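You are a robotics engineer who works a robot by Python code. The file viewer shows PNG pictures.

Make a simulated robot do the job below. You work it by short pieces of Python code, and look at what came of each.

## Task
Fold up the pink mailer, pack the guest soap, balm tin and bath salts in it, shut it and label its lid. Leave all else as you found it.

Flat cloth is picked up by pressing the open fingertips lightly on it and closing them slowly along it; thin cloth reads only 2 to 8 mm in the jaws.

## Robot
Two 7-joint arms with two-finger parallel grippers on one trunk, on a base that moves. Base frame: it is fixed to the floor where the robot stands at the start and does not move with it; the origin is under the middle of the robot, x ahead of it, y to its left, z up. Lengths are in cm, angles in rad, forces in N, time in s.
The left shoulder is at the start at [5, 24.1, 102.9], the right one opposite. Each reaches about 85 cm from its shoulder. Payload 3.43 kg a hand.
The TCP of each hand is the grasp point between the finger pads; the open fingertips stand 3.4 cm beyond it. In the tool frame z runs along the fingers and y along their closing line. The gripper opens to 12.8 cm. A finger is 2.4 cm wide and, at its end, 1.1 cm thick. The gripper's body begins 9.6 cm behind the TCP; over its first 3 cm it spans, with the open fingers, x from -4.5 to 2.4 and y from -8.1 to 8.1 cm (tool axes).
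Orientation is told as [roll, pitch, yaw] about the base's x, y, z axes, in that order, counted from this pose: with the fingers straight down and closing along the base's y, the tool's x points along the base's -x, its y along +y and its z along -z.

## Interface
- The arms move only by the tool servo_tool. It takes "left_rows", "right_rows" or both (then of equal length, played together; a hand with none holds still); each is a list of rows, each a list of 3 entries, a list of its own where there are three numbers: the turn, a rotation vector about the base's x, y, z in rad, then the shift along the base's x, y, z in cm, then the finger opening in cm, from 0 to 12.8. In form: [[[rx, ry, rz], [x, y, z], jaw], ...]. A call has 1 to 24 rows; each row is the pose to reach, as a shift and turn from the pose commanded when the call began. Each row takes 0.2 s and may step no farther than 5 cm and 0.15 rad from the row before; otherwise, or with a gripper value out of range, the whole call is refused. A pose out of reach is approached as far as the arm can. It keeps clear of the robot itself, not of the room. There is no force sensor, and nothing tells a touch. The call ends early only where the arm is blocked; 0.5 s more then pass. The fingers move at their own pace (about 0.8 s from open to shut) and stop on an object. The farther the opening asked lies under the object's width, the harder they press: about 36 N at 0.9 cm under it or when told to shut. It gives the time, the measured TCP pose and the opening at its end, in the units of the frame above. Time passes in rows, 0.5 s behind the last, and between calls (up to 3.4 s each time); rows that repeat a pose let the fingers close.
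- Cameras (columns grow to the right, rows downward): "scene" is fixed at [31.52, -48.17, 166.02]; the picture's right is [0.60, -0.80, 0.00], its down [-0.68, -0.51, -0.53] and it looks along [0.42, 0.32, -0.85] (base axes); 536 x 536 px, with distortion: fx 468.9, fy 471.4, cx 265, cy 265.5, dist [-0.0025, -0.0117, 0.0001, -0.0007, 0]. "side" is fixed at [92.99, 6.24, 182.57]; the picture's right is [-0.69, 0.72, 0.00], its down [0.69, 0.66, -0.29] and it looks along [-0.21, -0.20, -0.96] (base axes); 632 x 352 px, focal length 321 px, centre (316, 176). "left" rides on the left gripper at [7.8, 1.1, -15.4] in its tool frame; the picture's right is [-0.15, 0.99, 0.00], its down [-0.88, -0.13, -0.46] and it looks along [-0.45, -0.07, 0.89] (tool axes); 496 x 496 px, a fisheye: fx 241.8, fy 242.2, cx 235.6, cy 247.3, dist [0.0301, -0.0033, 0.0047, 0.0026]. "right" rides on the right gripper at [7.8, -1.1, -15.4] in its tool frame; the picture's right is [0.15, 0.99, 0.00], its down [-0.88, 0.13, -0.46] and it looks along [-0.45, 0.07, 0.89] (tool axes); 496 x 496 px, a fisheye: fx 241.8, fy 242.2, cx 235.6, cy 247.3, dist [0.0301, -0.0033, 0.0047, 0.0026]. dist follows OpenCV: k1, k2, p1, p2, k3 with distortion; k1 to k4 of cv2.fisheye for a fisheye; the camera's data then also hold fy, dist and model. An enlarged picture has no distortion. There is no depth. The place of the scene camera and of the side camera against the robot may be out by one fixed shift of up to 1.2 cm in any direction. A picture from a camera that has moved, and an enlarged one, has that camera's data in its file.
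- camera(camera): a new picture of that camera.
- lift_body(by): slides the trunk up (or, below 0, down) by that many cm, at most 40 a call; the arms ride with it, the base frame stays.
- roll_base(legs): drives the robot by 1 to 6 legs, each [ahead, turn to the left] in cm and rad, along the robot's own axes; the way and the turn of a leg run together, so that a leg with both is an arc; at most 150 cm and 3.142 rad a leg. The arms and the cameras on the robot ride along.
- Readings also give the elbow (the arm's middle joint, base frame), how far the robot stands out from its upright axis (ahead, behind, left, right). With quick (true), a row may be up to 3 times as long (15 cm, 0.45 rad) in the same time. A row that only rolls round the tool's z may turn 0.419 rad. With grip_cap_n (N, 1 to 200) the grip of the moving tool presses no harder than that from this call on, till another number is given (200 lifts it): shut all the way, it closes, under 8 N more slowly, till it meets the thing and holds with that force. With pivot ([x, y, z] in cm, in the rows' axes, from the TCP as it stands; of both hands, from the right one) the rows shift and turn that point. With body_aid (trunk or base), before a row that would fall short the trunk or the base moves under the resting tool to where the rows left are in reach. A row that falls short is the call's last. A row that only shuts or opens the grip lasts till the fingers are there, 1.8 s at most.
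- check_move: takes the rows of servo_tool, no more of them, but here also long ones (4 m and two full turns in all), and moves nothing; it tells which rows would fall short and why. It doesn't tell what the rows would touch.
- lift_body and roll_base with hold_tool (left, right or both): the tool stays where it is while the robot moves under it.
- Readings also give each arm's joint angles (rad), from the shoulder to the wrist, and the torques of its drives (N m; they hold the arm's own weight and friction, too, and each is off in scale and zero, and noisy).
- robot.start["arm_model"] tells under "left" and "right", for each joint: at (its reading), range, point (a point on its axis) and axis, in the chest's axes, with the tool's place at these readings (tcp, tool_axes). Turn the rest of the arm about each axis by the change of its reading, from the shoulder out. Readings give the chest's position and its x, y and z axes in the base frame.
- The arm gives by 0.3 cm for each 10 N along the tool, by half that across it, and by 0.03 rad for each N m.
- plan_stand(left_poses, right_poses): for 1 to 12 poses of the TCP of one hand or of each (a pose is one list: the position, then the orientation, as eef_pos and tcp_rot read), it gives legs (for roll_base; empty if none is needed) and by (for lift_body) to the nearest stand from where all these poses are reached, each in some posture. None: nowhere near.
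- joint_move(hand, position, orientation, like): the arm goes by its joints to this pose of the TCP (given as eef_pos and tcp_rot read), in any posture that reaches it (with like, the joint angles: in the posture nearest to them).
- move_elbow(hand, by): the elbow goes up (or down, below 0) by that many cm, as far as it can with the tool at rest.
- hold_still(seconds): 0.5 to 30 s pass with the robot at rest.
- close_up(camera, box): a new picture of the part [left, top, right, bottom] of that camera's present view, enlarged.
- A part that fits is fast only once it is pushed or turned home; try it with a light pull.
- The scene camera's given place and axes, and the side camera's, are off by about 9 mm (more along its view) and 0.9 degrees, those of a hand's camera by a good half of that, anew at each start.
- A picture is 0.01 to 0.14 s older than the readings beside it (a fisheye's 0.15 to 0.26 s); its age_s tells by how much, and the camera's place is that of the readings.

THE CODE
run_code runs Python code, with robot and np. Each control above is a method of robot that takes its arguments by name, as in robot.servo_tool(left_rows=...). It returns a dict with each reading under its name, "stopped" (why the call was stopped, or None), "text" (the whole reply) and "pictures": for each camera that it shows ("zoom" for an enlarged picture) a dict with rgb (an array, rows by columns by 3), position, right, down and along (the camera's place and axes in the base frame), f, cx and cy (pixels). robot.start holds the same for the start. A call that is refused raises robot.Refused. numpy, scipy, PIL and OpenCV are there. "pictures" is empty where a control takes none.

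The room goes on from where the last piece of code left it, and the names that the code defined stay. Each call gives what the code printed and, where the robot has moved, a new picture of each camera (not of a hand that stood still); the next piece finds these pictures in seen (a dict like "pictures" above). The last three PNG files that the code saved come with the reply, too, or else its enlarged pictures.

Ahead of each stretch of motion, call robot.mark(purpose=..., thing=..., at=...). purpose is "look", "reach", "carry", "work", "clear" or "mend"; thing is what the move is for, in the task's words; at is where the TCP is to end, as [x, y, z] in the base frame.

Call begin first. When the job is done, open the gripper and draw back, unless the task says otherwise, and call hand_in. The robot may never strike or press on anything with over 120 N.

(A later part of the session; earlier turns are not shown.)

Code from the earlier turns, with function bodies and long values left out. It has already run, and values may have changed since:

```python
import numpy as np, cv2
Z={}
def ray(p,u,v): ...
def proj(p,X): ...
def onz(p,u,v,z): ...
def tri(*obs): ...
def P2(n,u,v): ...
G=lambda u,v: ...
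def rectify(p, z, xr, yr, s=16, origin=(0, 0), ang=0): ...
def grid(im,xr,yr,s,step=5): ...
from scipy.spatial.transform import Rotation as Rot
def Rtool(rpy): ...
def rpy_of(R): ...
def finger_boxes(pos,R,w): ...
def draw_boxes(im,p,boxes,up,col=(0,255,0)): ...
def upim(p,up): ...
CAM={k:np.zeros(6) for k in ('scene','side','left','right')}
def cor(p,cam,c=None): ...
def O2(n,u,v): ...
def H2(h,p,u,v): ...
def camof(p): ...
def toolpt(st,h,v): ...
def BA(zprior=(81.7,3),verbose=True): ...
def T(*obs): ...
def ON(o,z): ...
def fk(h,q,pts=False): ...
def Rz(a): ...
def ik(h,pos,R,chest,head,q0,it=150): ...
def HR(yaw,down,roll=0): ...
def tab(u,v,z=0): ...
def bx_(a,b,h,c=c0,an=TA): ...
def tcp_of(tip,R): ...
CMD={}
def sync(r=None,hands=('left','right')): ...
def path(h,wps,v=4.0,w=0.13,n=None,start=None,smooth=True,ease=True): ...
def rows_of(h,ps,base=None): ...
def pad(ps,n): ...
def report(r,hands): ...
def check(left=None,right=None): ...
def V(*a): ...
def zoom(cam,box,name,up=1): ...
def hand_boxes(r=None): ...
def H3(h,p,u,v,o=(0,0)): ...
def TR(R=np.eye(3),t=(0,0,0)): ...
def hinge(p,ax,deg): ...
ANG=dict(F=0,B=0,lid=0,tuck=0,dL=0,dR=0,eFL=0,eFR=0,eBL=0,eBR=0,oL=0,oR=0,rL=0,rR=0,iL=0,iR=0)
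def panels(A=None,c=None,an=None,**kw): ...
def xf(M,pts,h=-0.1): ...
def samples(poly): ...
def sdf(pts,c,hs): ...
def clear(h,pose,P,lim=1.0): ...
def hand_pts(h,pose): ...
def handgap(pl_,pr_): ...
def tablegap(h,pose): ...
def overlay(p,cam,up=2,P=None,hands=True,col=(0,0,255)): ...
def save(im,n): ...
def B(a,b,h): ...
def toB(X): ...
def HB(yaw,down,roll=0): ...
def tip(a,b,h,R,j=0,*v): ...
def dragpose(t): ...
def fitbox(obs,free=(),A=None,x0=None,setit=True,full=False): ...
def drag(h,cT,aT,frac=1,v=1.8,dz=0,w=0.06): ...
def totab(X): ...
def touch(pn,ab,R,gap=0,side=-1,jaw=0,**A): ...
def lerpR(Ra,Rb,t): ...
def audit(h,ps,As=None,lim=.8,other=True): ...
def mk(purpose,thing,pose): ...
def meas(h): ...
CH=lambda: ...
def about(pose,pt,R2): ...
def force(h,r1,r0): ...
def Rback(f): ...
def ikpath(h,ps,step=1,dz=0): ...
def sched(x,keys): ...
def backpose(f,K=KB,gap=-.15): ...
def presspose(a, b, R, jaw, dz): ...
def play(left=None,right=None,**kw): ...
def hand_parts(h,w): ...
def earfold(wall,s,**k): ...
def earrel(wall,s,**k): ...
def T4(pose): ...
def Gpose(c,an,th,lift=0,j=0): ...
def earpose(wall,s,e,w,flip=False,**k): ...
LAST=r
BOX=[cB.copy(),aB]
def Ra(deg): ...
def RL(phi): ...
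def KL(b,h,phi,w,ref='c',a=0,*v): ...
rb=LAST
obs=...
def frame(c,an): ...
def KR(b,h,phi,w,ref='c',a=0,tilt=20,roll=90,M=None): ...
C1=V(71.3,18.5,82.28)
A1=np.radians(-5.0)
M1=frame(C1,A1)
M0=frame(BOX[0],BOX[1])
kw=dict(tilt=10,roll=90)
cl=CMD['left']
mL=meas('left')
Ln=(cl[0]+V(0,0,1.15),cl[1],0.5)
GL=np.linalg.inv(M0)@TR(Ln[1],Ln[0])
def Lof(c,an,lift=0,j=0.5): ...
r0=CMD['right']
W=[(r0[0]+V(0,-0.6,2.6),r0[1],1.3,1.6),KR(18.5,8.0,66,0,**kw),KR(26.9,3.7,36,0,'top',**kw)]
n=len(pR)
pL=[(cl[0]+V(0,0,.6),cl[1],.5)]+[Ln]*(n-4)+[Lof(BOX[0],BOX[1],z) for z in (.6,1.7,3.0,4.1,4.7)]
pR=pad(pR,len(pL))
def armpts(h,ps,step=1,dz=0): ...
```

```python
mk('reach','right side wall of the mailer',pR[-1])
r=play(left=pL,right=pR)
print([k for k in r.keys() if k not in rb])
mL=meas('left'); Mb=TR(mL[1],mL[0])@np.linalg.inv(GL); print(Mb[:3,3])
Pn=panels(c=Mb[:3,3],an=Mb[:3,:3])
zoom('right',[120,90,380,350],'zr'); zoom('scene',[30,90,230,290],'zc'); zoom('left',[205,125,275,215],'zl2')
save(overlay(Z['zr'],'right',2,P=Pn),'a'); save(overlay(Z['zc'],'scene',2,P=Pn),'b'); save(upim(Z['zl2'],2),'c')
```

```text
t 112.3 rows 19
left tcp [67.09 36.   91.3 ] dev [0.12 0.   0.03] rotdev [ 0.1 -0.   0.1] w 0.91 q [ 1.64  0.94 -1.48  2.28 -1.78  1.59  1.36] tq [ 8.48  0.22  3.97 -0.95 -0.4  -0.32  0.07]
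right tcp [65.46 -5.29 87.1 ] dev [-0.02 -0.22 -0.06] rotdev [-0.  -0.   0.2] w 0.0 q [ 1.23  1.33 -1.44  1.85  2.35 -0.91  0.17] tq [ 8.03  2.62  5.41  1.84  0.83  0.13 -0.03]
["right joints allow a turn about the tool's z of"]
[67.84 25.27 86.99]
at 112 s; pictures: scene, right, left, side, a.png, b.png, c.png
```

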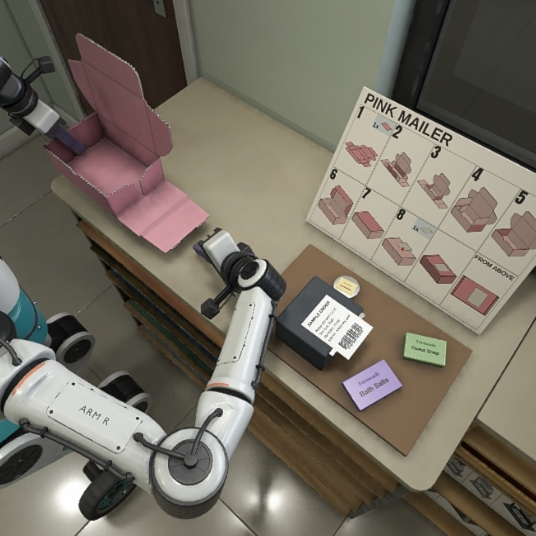

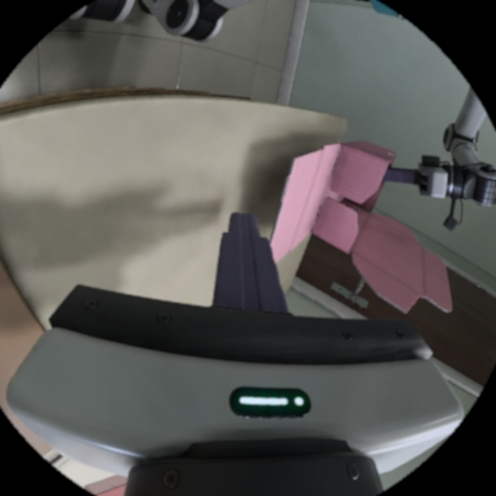

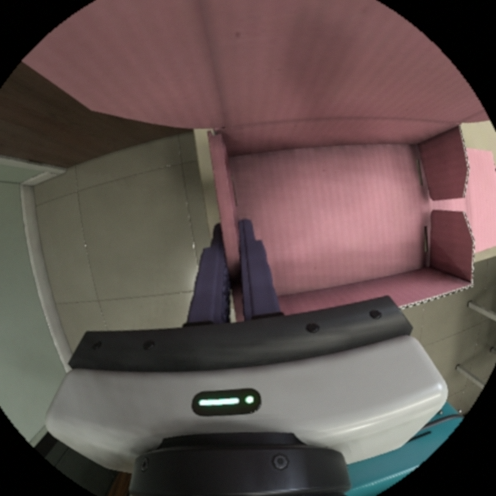

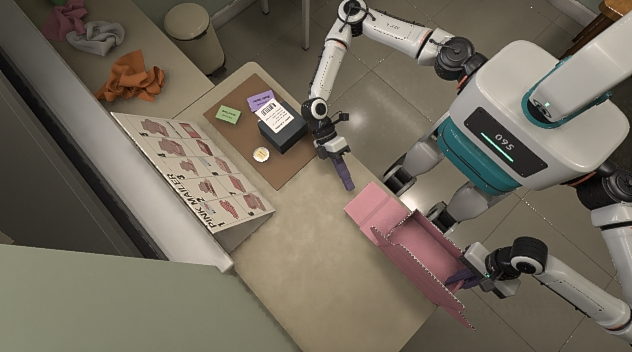

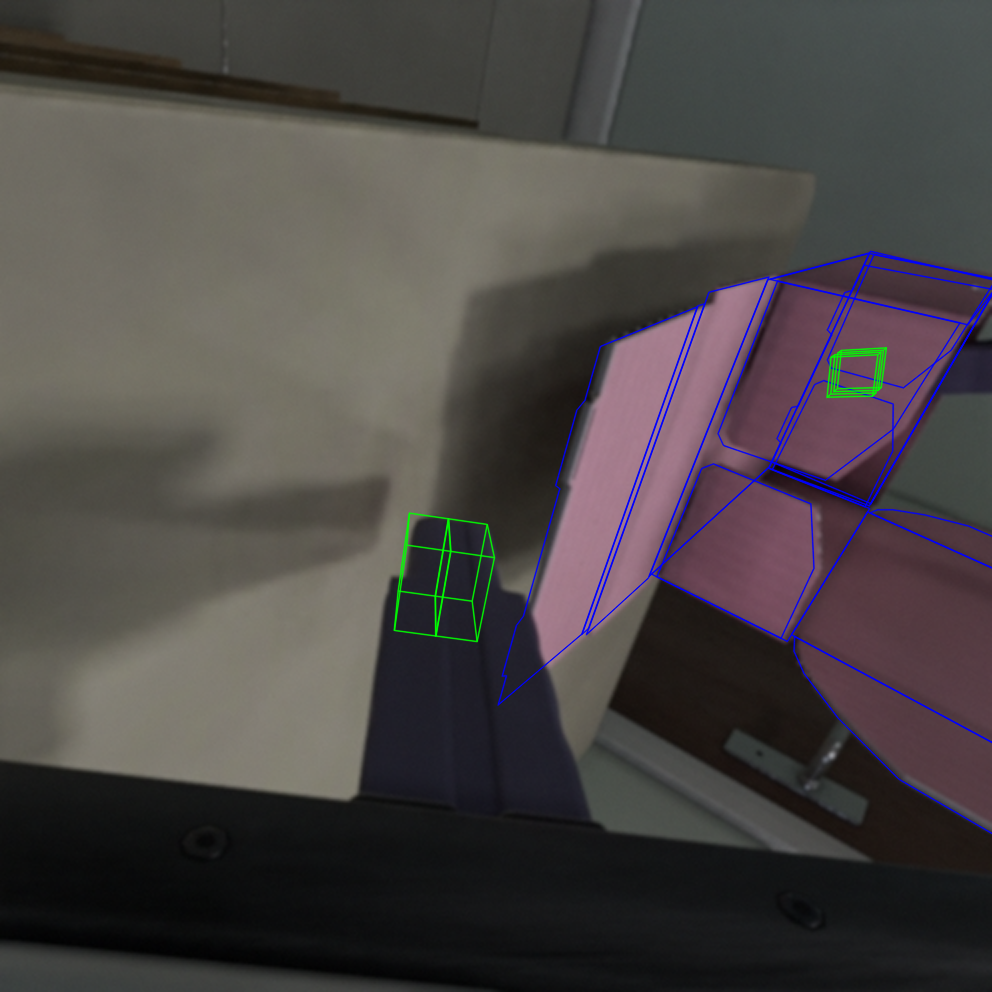

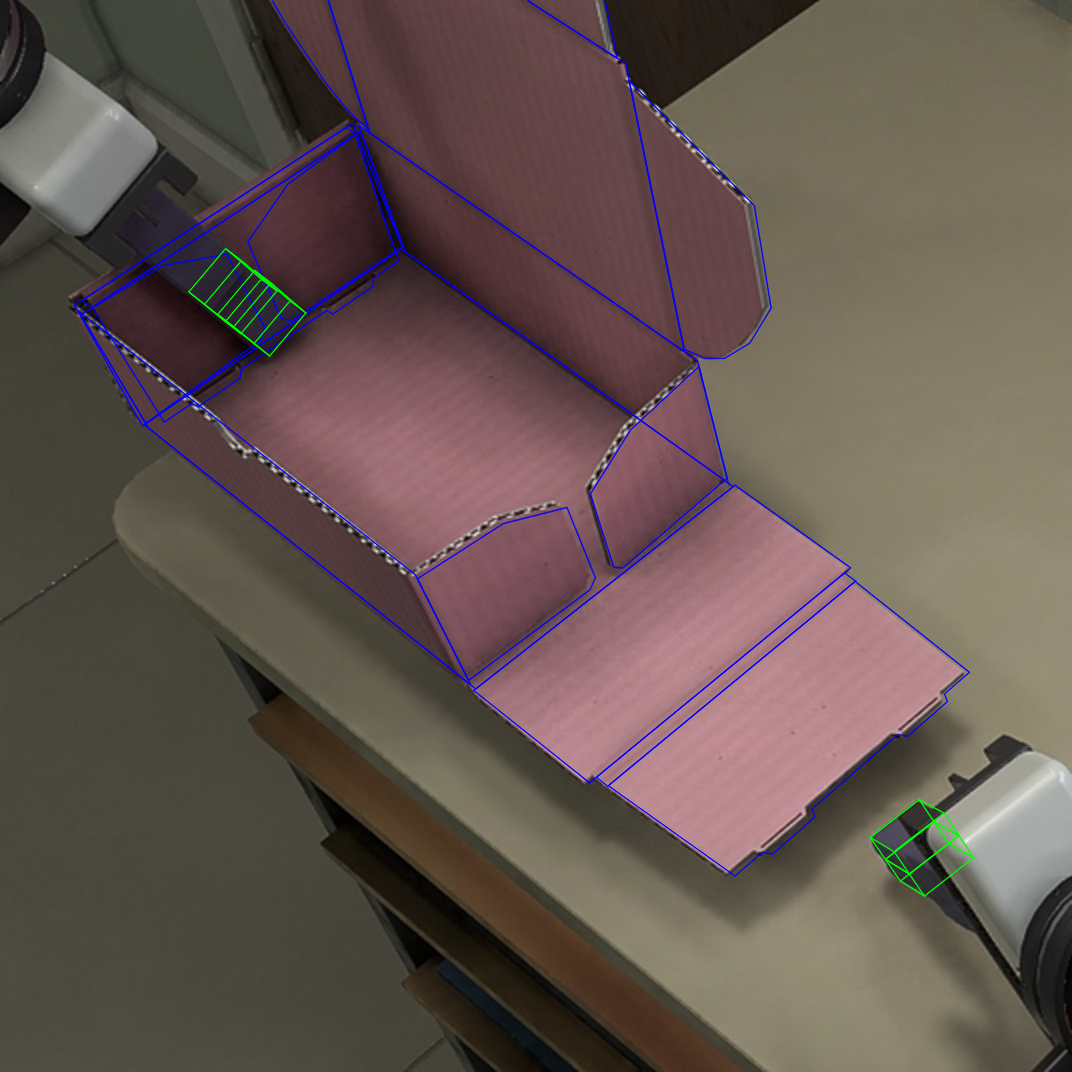

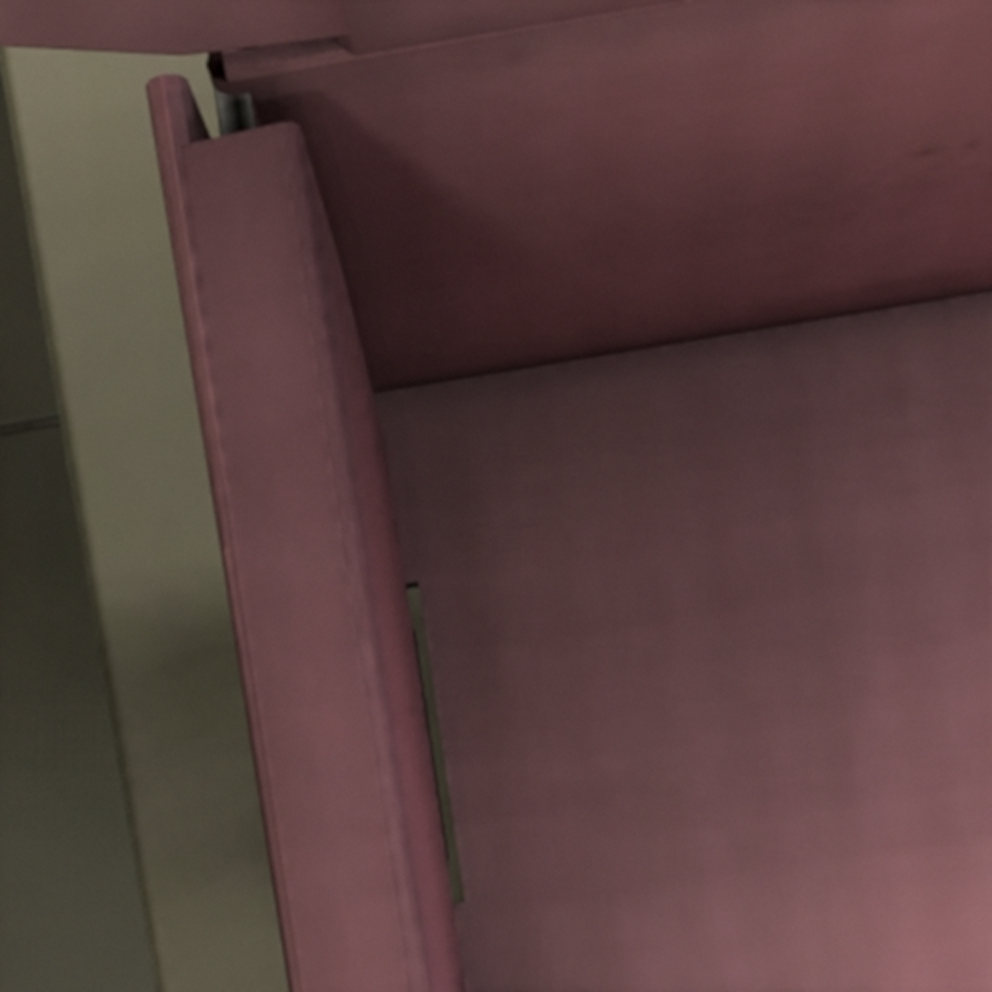

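```python
zoom('scene',[58,138,106,172],'zc2'); save(upim(Z['zc2'],2),'c')
# relative path of the right fingertips (top corner), box lift and share of the box's travel
rel=[(26.9,-1.0,36,0,4.7,0),(25.6,-0.9,36,0,4.7,.10),(24.3,-0.5,36,0,4.6,.22),(23.3,1.0,36,0,3.9,.36),(22.6,2.9,35,0,2.9,.50),(21.6,4.7,34,0,1.9,.64),(20.2,6.1,32,0,1.1,.78),(18.4,6.9,30,0.5,.55,.90),(16.5,7.4,30,1.5,.2,.97),(14.6,8.0,30,2.7,0,1),(12.7,8.8,30,3.9,0,1),(10.8,9.6,30,5.0,0,1),(9.2,10.25,31,5.8,0,1),(8.0,10.55,32,6,0,1)]
c0b,a0b=BOX[0].copy(),BOX[1]
pL=[];pR=[]
for b,h,ph,w,z,s in rel[1:]:
    c=c0b+(C1-c0b)*s; an=a0b+(A1-a0b)*s
    pL.append(Lof(c,an,z)); pR.append(KR(b,h,ph,w,'top',M=frame(c+V(0,0,z),an),**kw))
K5=KR(11.0,4.6,32,6,'lo',M=M1,**kw); print(K5[0]-pR[-1][0])
pL.append(pL[-1]); pR.append(K5)
pr=CMD['right']
for p,q in zip(pR,pL):
    print((p[0]-pr[0]).round(1),tablegap('right',p),handgap(q,p)); pr=p
armpts('right',pR,3); armpts('left',pL,4); check(left=pL,right=pR)
```

```text
[0.07 0.76 0.07]
[0.3 0.6 0.1] (2.2, 'tip-') (33.0, 'body', 'tip+')
[0.4 0.5 0.3] (2.5, 'tip-') (31.7, 'body', 'tip+')
[0.4 0.1 0.8] (3.3, 'tip-') (30.2, 'body', 'tip+')
[ 0.4 -0.3  0.8] (4.18, 'tip-') (28.8, 'body', 'tip+')
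[0.5 0.  0.7] (4.96, 'tip-') (27.3, 'body', 'tip+')
[0.5 0.4 0.5] (5.52, 'tip-') (25.5, 'body', 'tip+')
[ 0.5  0.8 -0.1] (5.3, 'tip-') (23.6, 'body', 'tip+')
[ 0.3  1.2 -0.3] (4.58, 'tip-') (21.6, 'body', 'tip+')
[ 0.2  1.4 -0.1] (3.94, 'tip-') (19.7, 'body', 'tip+')
[0.1 1.6 0.3] (3.7, 'tip-') (17.6, 'body', 'tip+')
[0.1 1.6 0.3] (3.55, 'tip-') (15.6, 'body', 'tip+')
[0.1 1.4 0.4] (3.58, 'tip-') (13.9, 'body', 'tip+')
[0.1 1.1 0.3] (3.78, 'tip-') (12.6, 'body', 'tip+')
[0.1 0.8 0.1] (3.85, 'tip-') (11.9, 'body', 'tip+')
0 e 0.0 mg 0.60 elbow [ 33. -34. 105.] wrist [ 61. -23. 101.] q [ 1.06  1.3  -1.23  1.86  2.27 -0.92  0.25]
3 e 0.0 mg 0.67 elbow [ 34. -33. 101.] wrist [ 62. -23. 103.] q [ 0.75  1.2  -0.78  1.84  2.12 -1.05  0.39]
6 e 0.0 mg 0.71 elbow [ 35. -31.  95.] wrist [ 63. -23. 102.] q [ 0.55  1.02 -0.45  1.8   2.   -1.18  0.47]
9 e 0.0 mg 0.66 elbow [ 37. -29.  92.] wrist [ 63. -18. 102.] q [ 0.55  0.88 -0.43  1.85  1.83 -1.2   0.61]
12 e 0.0 mg 0.61 elbow [ 39. -27.  92.] wrist [ 64. -14. 104.] q [ 0.65  0.81 -0.53  1.9   1.72 -1.18  0.76]
13 e 0.0 mg 0.60 elbow [ 40. -27.  93.] wrist [ 64. -13. 104.] q [ 0.67  0.81 -0.55  1.91  1.7  -1.16  0.78]
0 e 0.0 mg 0.25 elbow [ 53.  65. 112.] wrist [ 59.  36. 113.] q [ 1.75  0.92 -1.59  2.26 -1.75  1.52  1.38]
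4 e 0.0 mg 0.36 elbow [ 56.  62. 113.] wrist [ 61.  32. 111.] q [ 1.76  0.78 -1.72  2.15 -1.81  1.42  1.42]
8 e 0.0 mg 0.44 elbow [ 58.  59. 112.] wrist [ 63.  30. 109.] q [ 1.71  0.68 -1.73  2.07 -1.86  1.39  1.42]
12 e 0.0 mg 0.44 elbow [ 58.  59. 112.] wrist [ 63.  30. 109.] q [ 1.71  0.68 -1.73  2.07 -1.86  1.39  1.42]
13 e 0.0 mg 0.44 elbow [ 58.  59. 112.] wrist [ 63.  30. 109.] q [ 1.71  0.68 -1.73  2.07 -1.86  1.39  1.42]
14 rows: every row is in reach
at 112 s; pictures: scene, side, zc2.png, c.png
```

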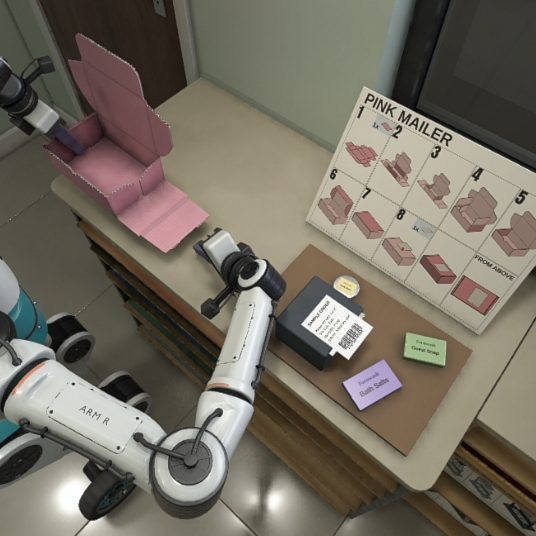

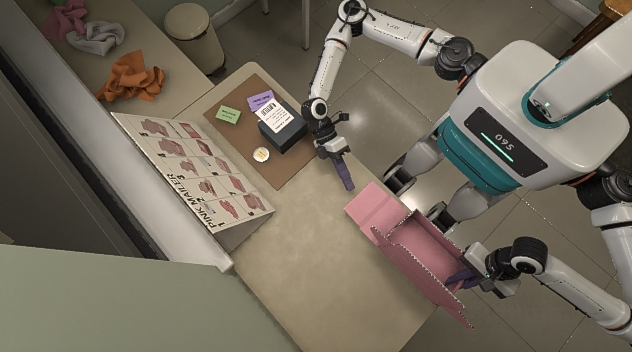

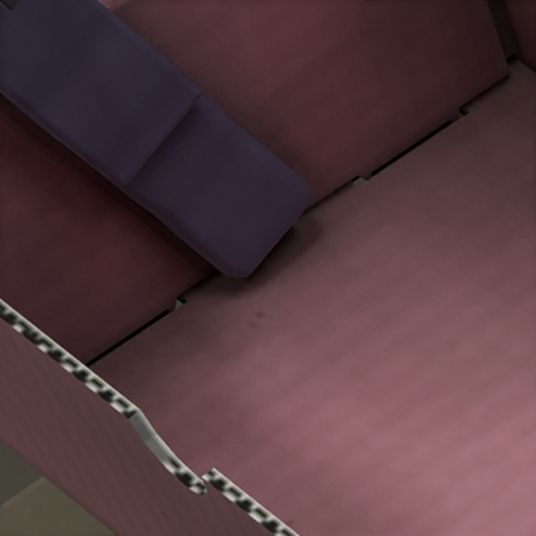

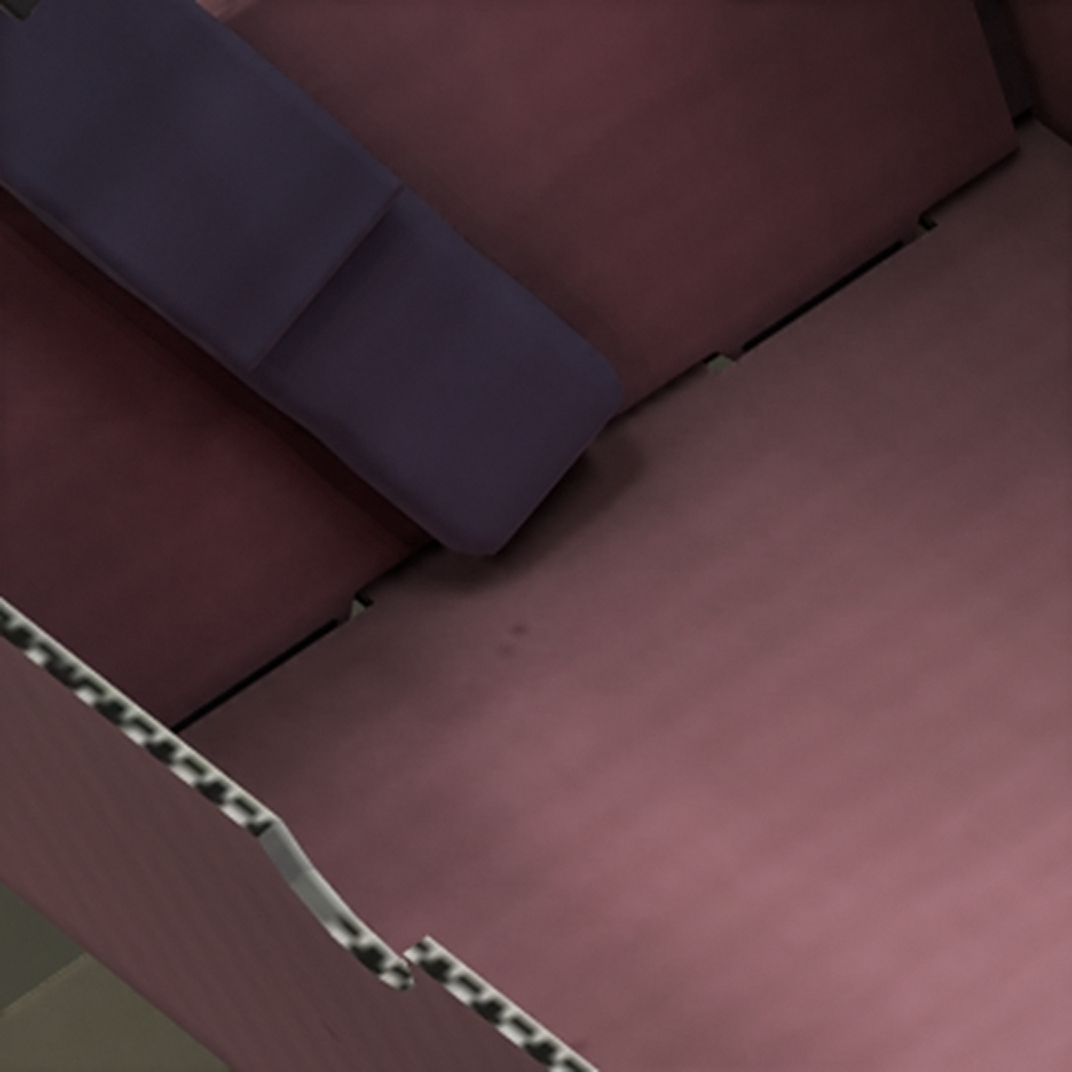

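```python
rel=[(25.6,-0.9,36,0,4.7,.10),(24.3,-0.5,36,0,4.6,.22),(23.3,1.0,36,0,3.9,.36),(22.6,2.9,35,0,2.9,.50),(21.6,4.7,34,0,1.9,.64),(20.2,6.1,32,0.5,1.1,.78),(18.4,7.0,30,1.6,.55,.90),(16.5,7.7,30,2.9,.2,.97),(14.6,8.4,30,4.1,0,1),(12.7,9.2,30,5.2,0,1),(10.9,9.9,30,6,0,1),(9.4,10.35,31,6,0,1),(8.2,10.55,32,6,0,1)]
pL=[];pR=[]
for b,h,ph,w,z,s in rel:
    c=c0b+(C1-c0b)*s; an=a0b+(A1-a0b)*s
    pL.append(Lof(c,an,z)); pR.append(KR(b,h,ph,w,'top',M=frame(c+V(0,0,z),an),**kw))
K5=KR(11.1,4.6,32,6,'lo',M=M1,**kw); pL.append(pL[-1]); pR.append(K5)
mk('work','right side wall of the mailer',K5); rb=LAST
r=play(left=pL,right=pR)
mL=meas('left'); Mb=TR(mL[1],mL[0])@np.linalg.inv(GL); print(Mb[:3,3])
BOX[0]=V(Mb[0,3],Mb[1,3],82.28); BOX[1]=np.arctan2(Mb[1,0],Mb[0,0]); ANG.update(oR=90,rR=48,iR=0,eFR=90,eBR=90,F=87,B=88)
zoom('right',[130,100,380,350],'zr'); zoom('side',[360,190,470,300],'zs'); zoom('left',[330,110,490,310],'zl')
save(overlay(Z['zr'],'right',2),'a'); save(overlay(Z['zs'],'side',2),'b'); save(overlay(Z['zl'],'left',2),'c')
```

```text
t 115.5 rows 14
left tcp [70.83 29.41 86.39] dev [-0.11  0.15 -0.18] rotdev [-0.3 -0.1  0.1] w 0.91 q [ 1.55  0.7  -1.56  2.08 -1.94  1.5   1.39] tq [10.96 -1.41  5.   -0.15 -0.33 -1.24  0.08]
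right tcp [69.58  5.8  91.24] dev [-0.04 -0.3  -0.05] rotdev [-0.  -0.2 -0.2] w 6.01 q [ 1.38  1.08 -1.52  1.91  2.2  -0.69  0.53] tq [ 9.84 -0.64  5.3   2.98  0.77  0.47 -0.09]
[71.23 18.62 82.17]
at 115 s; pictures: scene, right, left, side, a.png, b.png, c.png
```

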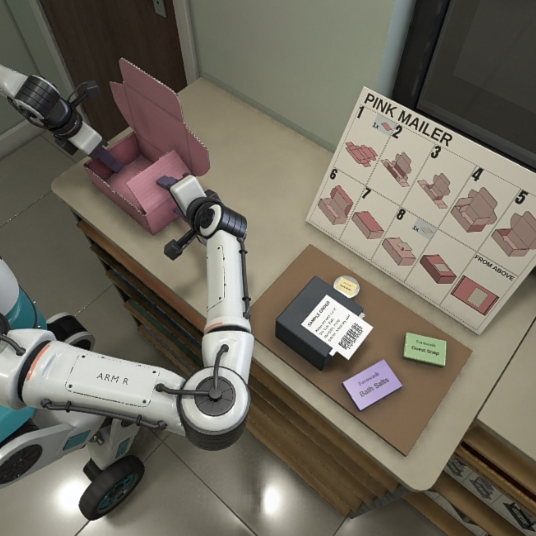

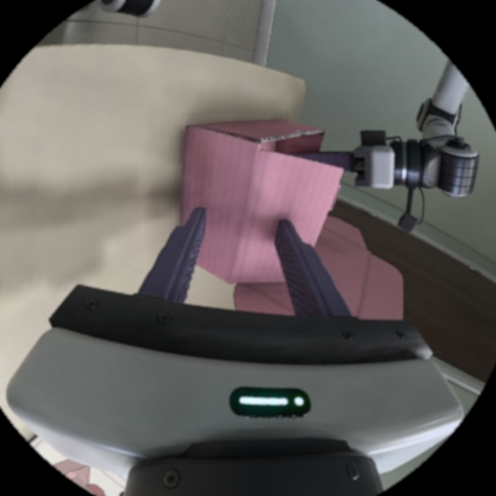

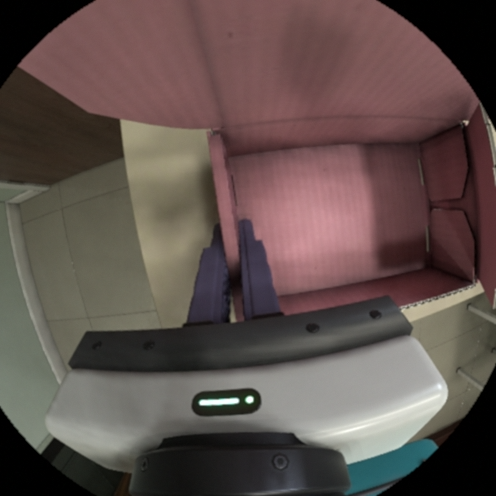

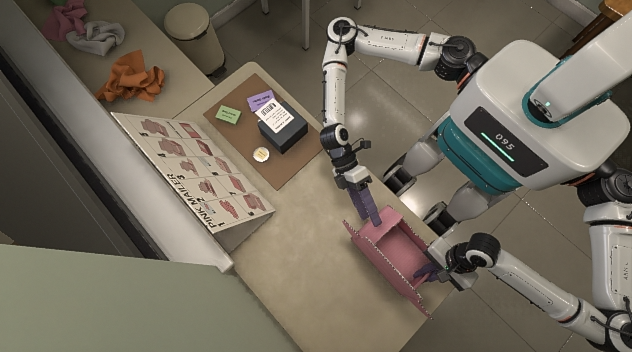

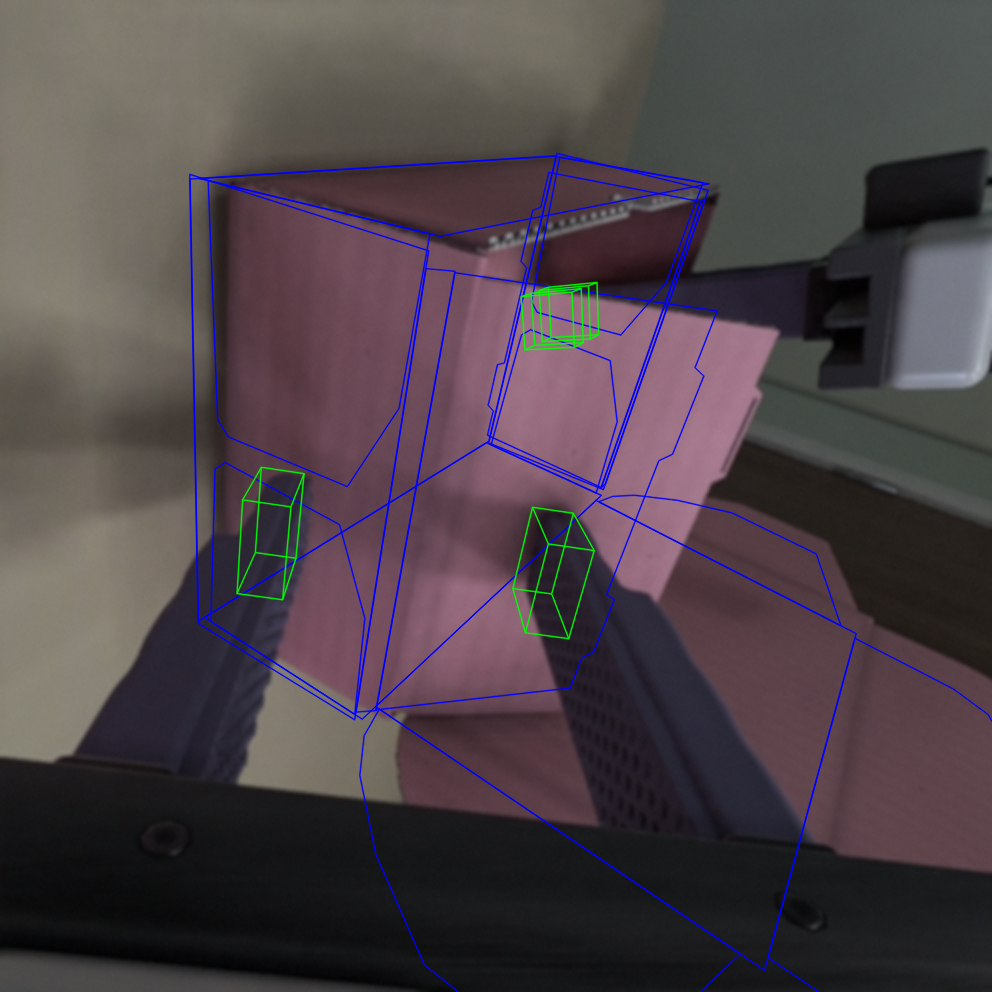

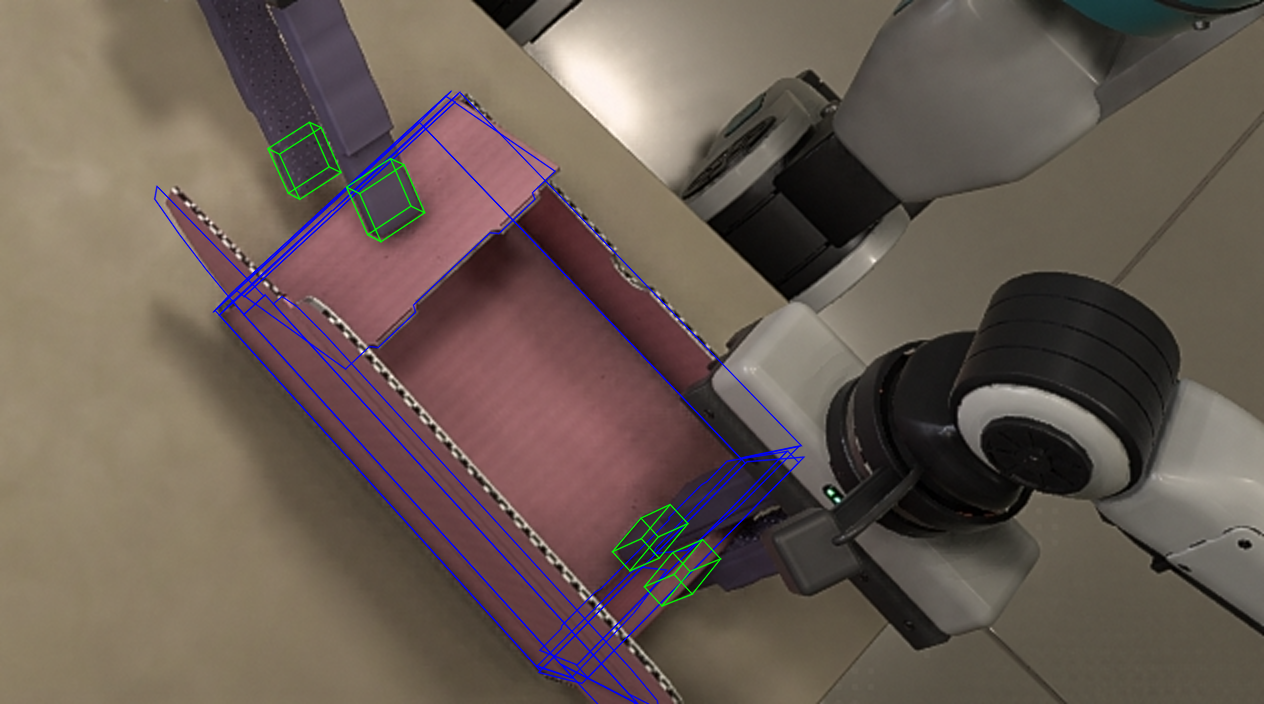

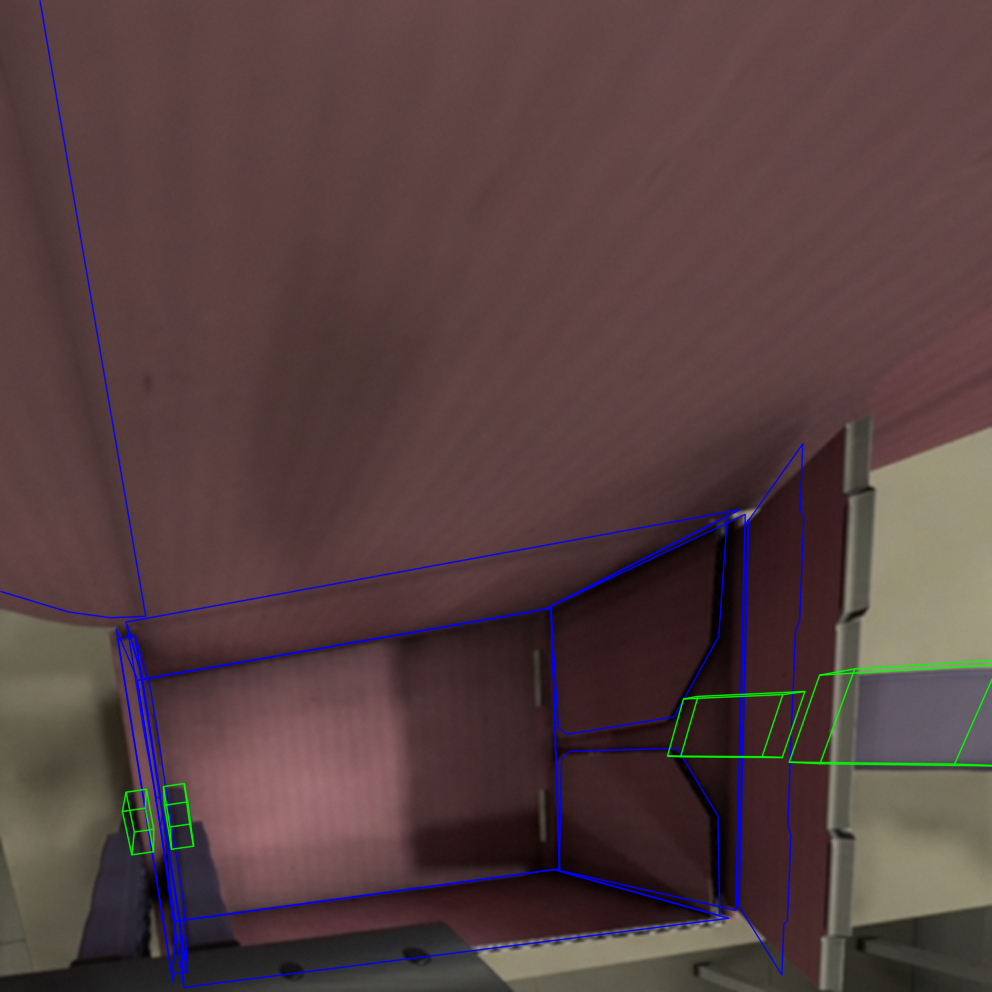

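```python
obs=[('oR',(-7,-17.65,-.1),O2('zr',478,253)),('oR',(-7,-10.8,-.2),O2('zr',230,185)),('iR',(-6.3,-25.05,-.2),O2('zr',779,331)),('oR',(7,-17.65,-.1),O2('zr',392,715)),
('iR',(-6.3,-25.05,-.2),O2('zs',558,168)),('oR',(-7,-17.65,-.1),O2('zs',460,97)),('F',(-13.8,10.5,-.1),O2('zr',718,187)),('iR',(6.3,-25.05,-.2),O2('zl',872,417)),('base',(6.9,-10.5),O2('zl',552,605)),('base',(-6.9,-10.5),O2('zl',560,870)),
('oL',(7,17.65,-.1),O2('zl',118,630)),('oL',(7,10.8,-.1),O2('zs',541,668))]
cc,an,AA=fitbox(obs,('oR','rR','F'),setit=False,full=True)
P=panels(AA,cc,an); save(overlay(Z['zr'],'right',2,P=P),'a')
m=meas('right')
for s in (1,-1): print(s,toB(m[0]+m[1]@V(0,s*m[2]/2,3.4)))
print([toB(x) for x in xf(P['oR'][0],[(0,-10.8),(0,-17.65)],-.2)],[toB(x) for x in xf(P['oL'][0],[(0,10.8),(0,17.65)],-.2)])
```

```text
box [71.14 18.73 82.78] yaw -4.66 ('tilt', array([-1.12,  0.57])) {'oR': np.float64(93.6), 'rR': np.float64(37.9), 'F': np.float64(88.1)} res [0.1  0.4  0.18 0.31 0.23 0.18 0.01 0.38 0.14 0.35 0.35 0.2 ]
1 [ 0.06 -8.49  9.74]
-1 [  0.06 -11.67   4.64]
[array([ -0.06, -10.8 ,   0.62]), array([  0.  , -10.23,   7.45])] [array([-0.14, 11.  ,  0.19]), array([-0.07, 11.24,  7.03])]
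at 115 s; pictures: a.png
```

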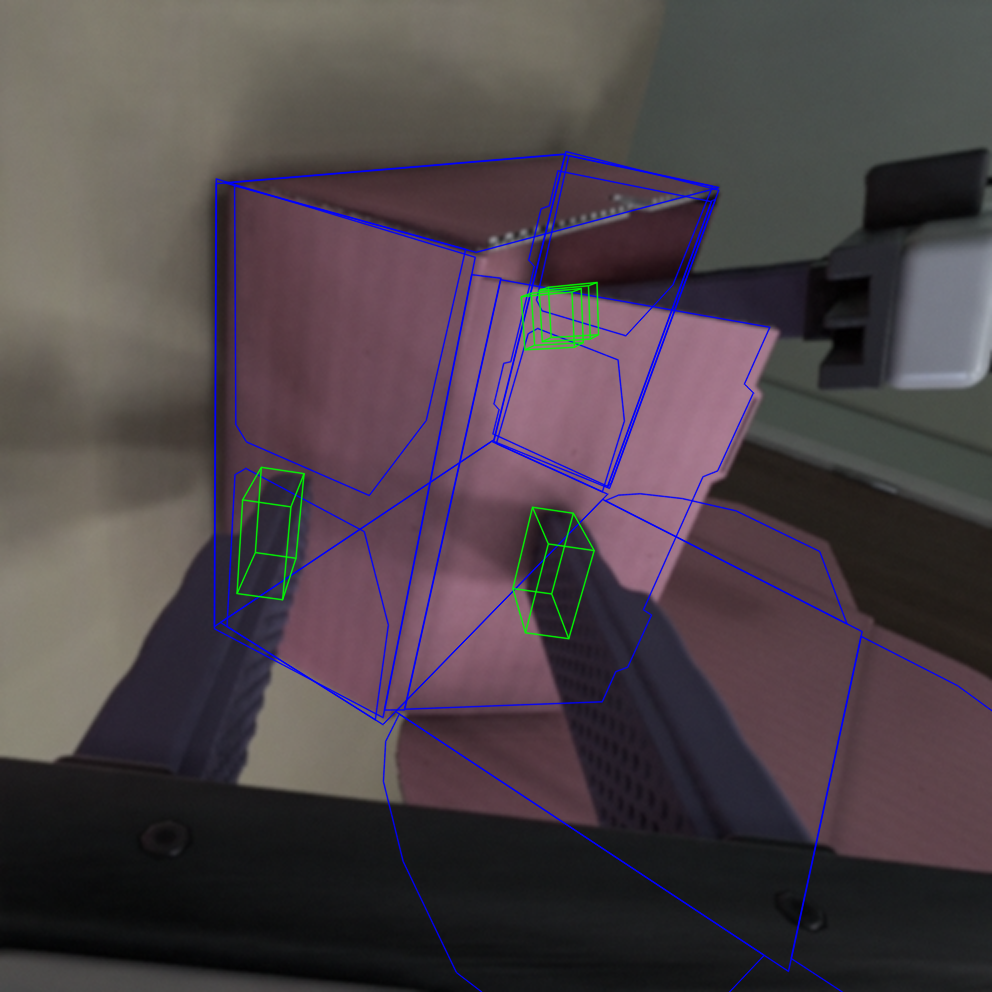

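```python
zoom('scene',[75,120,225,270],'zc'); save(overlay(Z['zc'],'scene',2),'a'); save(upim(Z['zc'],2),'b')
zoom('right',[170,110,290,230],'zr2'); save(overlay(Z['zr2'],'right',2),'c')
print(Z['zr']['position'],seen['right']['position'],m[0]+m[1]@V(7.8,-1.1,-15.4))
```

```text
[58.35 -5.3  97.65] [58.35 -5.3  97.65] [58.13 -5.51 97.58]
at 115 s; pictures: b.png, zr2.png, c.png
```

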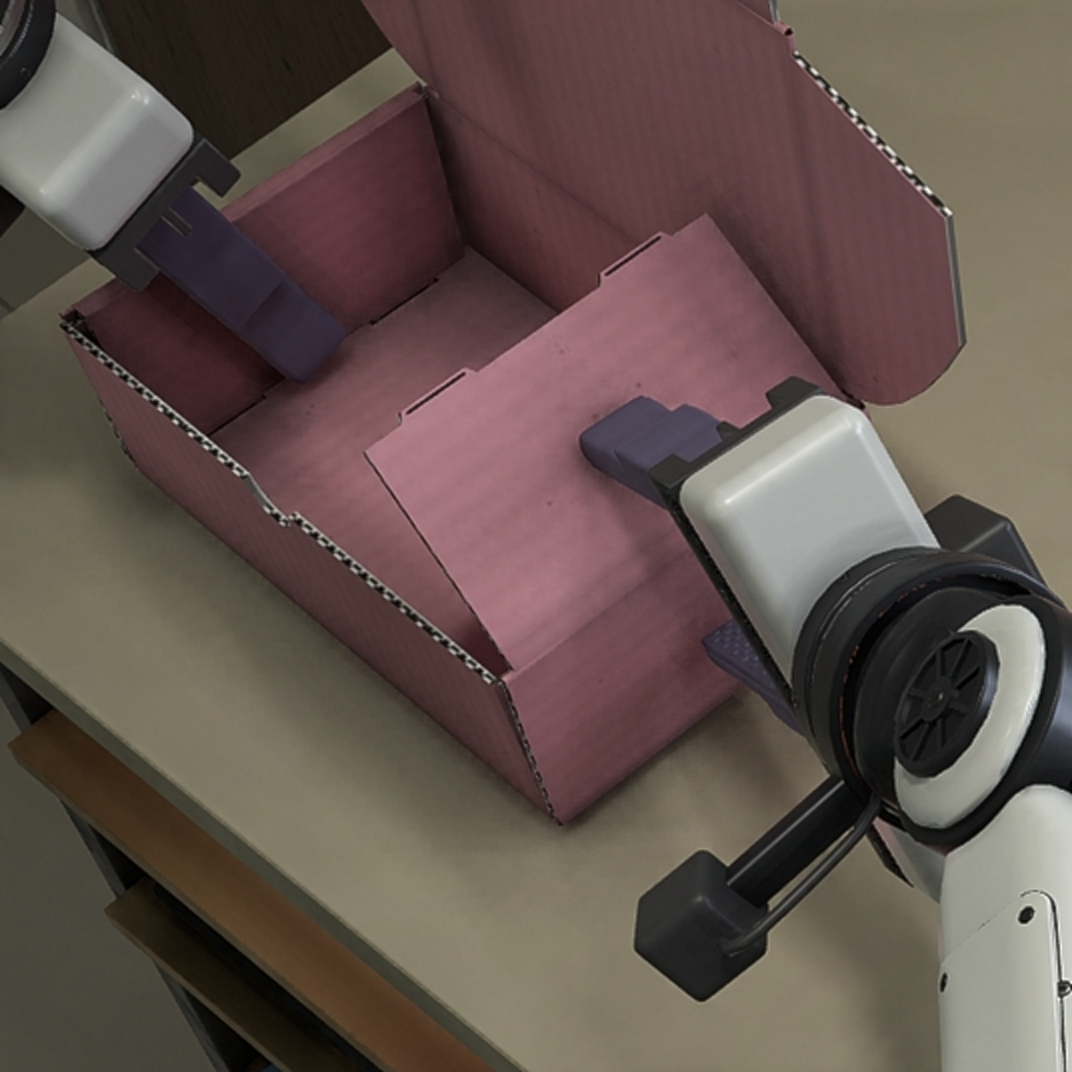

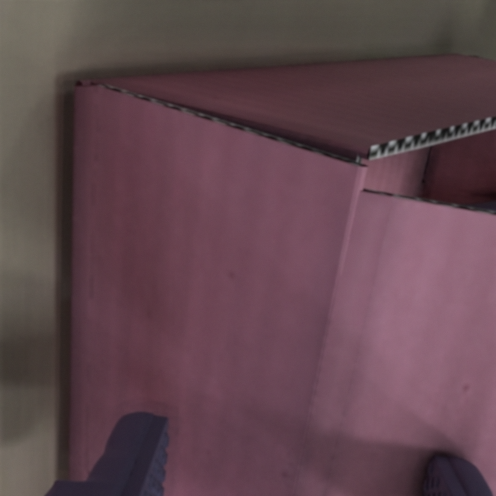

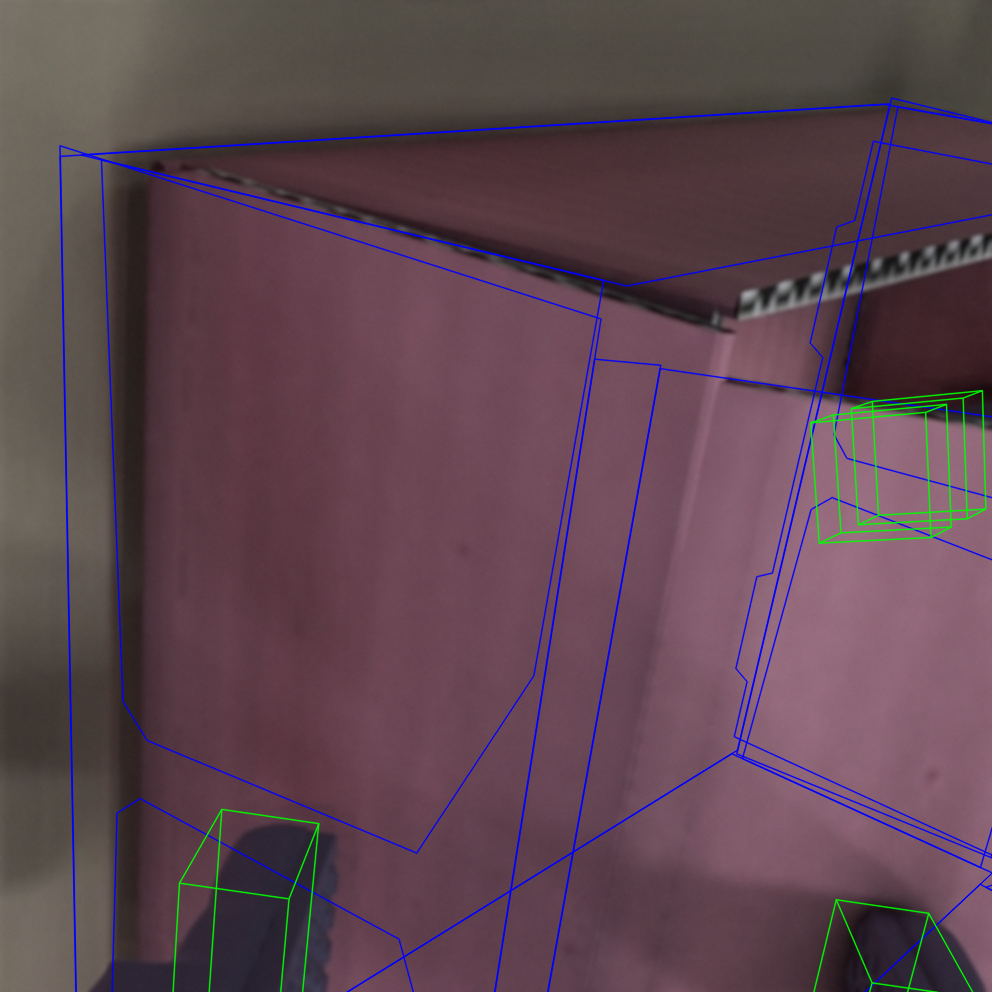

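View a.png

```text
The path a.png is not an absolute path, it should start with `/`. Maybe you meant /a.png?
```

```python
save(overlay(Z['zc'],'scene',2),'a')
for nm,o1,o2 in [('oR top front',O2('zr2',730,330),O2('zc',507,680)),('oR bottom front',O2('zr2',156,166),O2('zc',560,824)),('iR free front',O2('zr',779,331),O2('zc',366,453)),('iR free front side',O2('zs',558,168),O2('zc',366,453)),('oR top front side',O2('zs',460,97),O2('zc',507,680)),('iR free back',O2('zl',872,417),O2('zc',707,213))]:
    X,e=T(o1,o2)[:2]; print(nm,toB(X),e)
print(CAM)
```

```text
oR top front [ -7.3  -11.11   8.21] [0.01, 0.01]
oR bottom front [ -7.4  -11.62   1.99] [0.12, 0.12]
iR free front [-6.5  -5.98 13.26] [0.08, 0.08]
iR free front side [-6.26 -5.31 12.49] [0.03, 0.03]
oR top front side [ -6.95 -10.32   7.22] [0.02, 0.02]
iR free back [ 6.19 -5.44 12.53] [0.07, 0.07]
{'scene': array([-0.  , -0.01, -0.01, -0.56, -0.71,  1.09]), 'side': array([0.  , 0.01, 0.  , 0.78, 0.59, 0.87]), 'left': array([-0.  ,  0.01,  0.01,  0.  , -0.26, -0.84]), 'right': array([ 0.  , -0.  , -0.  , -0.4 ,  0.25, -0.26])}
at 115 s; pictures: a.png
```

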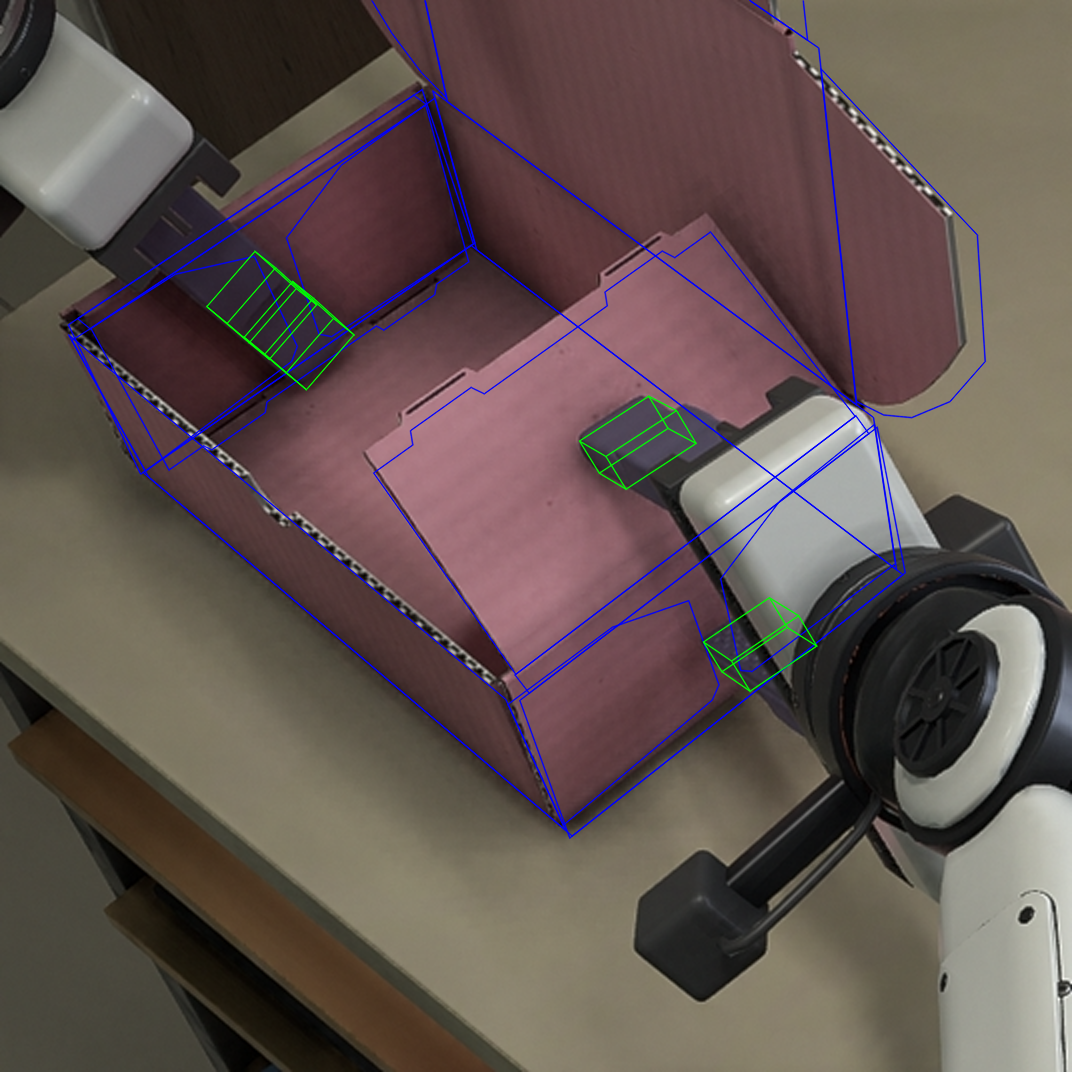

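```python
K6=KR(10.75,4.7,60,5.0,'lo',**kw); K7=KR(10.75,4.2,84,3.4,'lo',**kw); K8=KR(10.8,2.6,90,2.9,'lo',**kw); K8b=KR(10.8,0.9,90,2.9,'lo',**kw)
K5b=KR(10.75,4.7,42,5.7,'lo',**kw)
pR=path('right',[K5b,K6,K7,K8+(.9,),K8b+(.8,)],w=.115)
for w,bc,h in [(2.3,9.45,.9),(1.8,9.7,.9),(1.3,9.95,.9),(0.8,10.15,.92),(0.5,10.27,.92),(0.5,10.3,.92)]: pR.append(KR(bc,h,90,w,'c',**kw))
print(len(pR),[handgap(CMD['left'],p)[0] for p in pR[::3]],[ [c for c in clear('right',p,panels(),1.5) if c[2] in('lid','dR','tuck','B','F')] for p in pR[::4]])
mk('work','right inner wall of the mailer',pR[-1]); rb=LAST
r=play(right=pR)
print([k for k in r.keys() if k not in rb]); print('F',force('right',r,rb),force('left',r,rb))
m=meas('right')
for s in (1,-1): print(s,toB(m[0]+m[1]@V(0,s*m[2]/2,3.4)))
zoom('right',[170,110,330,270],'zr'); zoom('left',[395,130,485,290],'zl'); zoom('side',[375,205,445,255],'zs')
save(upim(Z['zr'],2),'a'); save(upim(Z['zl'],2),'b'); save(upim(Z['zs'],2),'c')
```

```text
19 [11.6, 11.2, 9.6, 6.9, 6.7, 7.3, 7.7] [[], [], [], [], []]
t 120.1 rows 19
left tcp [70.9  29.42 86.46] dev [-0.04  0.16 -0.11] rotdev [ 0.1 -0.2  0.3] w 0.91 q [ 1.55  0.7  -1.56  2.08 -1.93  1.51  1.39] tq [10.54 -0.41  5.   -0.35 -0.39 -1.05  0.05]
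right tcp [69.87  8.46 86.72] dev [ 0.1   0.05 -0.  ] rotdev [ 0.  -0.1 -0.2] w 0.89 q [ 1.87  0.43 -1.89  1.8   1.62 -1.28  1.35] tq [10.29  0.17  3.89  0.48  0.38  0.09 -0.23]
[]
F [ 2.46 -2.37 -1.63] [ 0.31  0.84 -0.26]
1 [ 0.11 -9.8   1.09]
-1 [  0.11 -10.69   1.09]
at 120 s; pictures: scene, right, side, a.png, b.png, c.png
```

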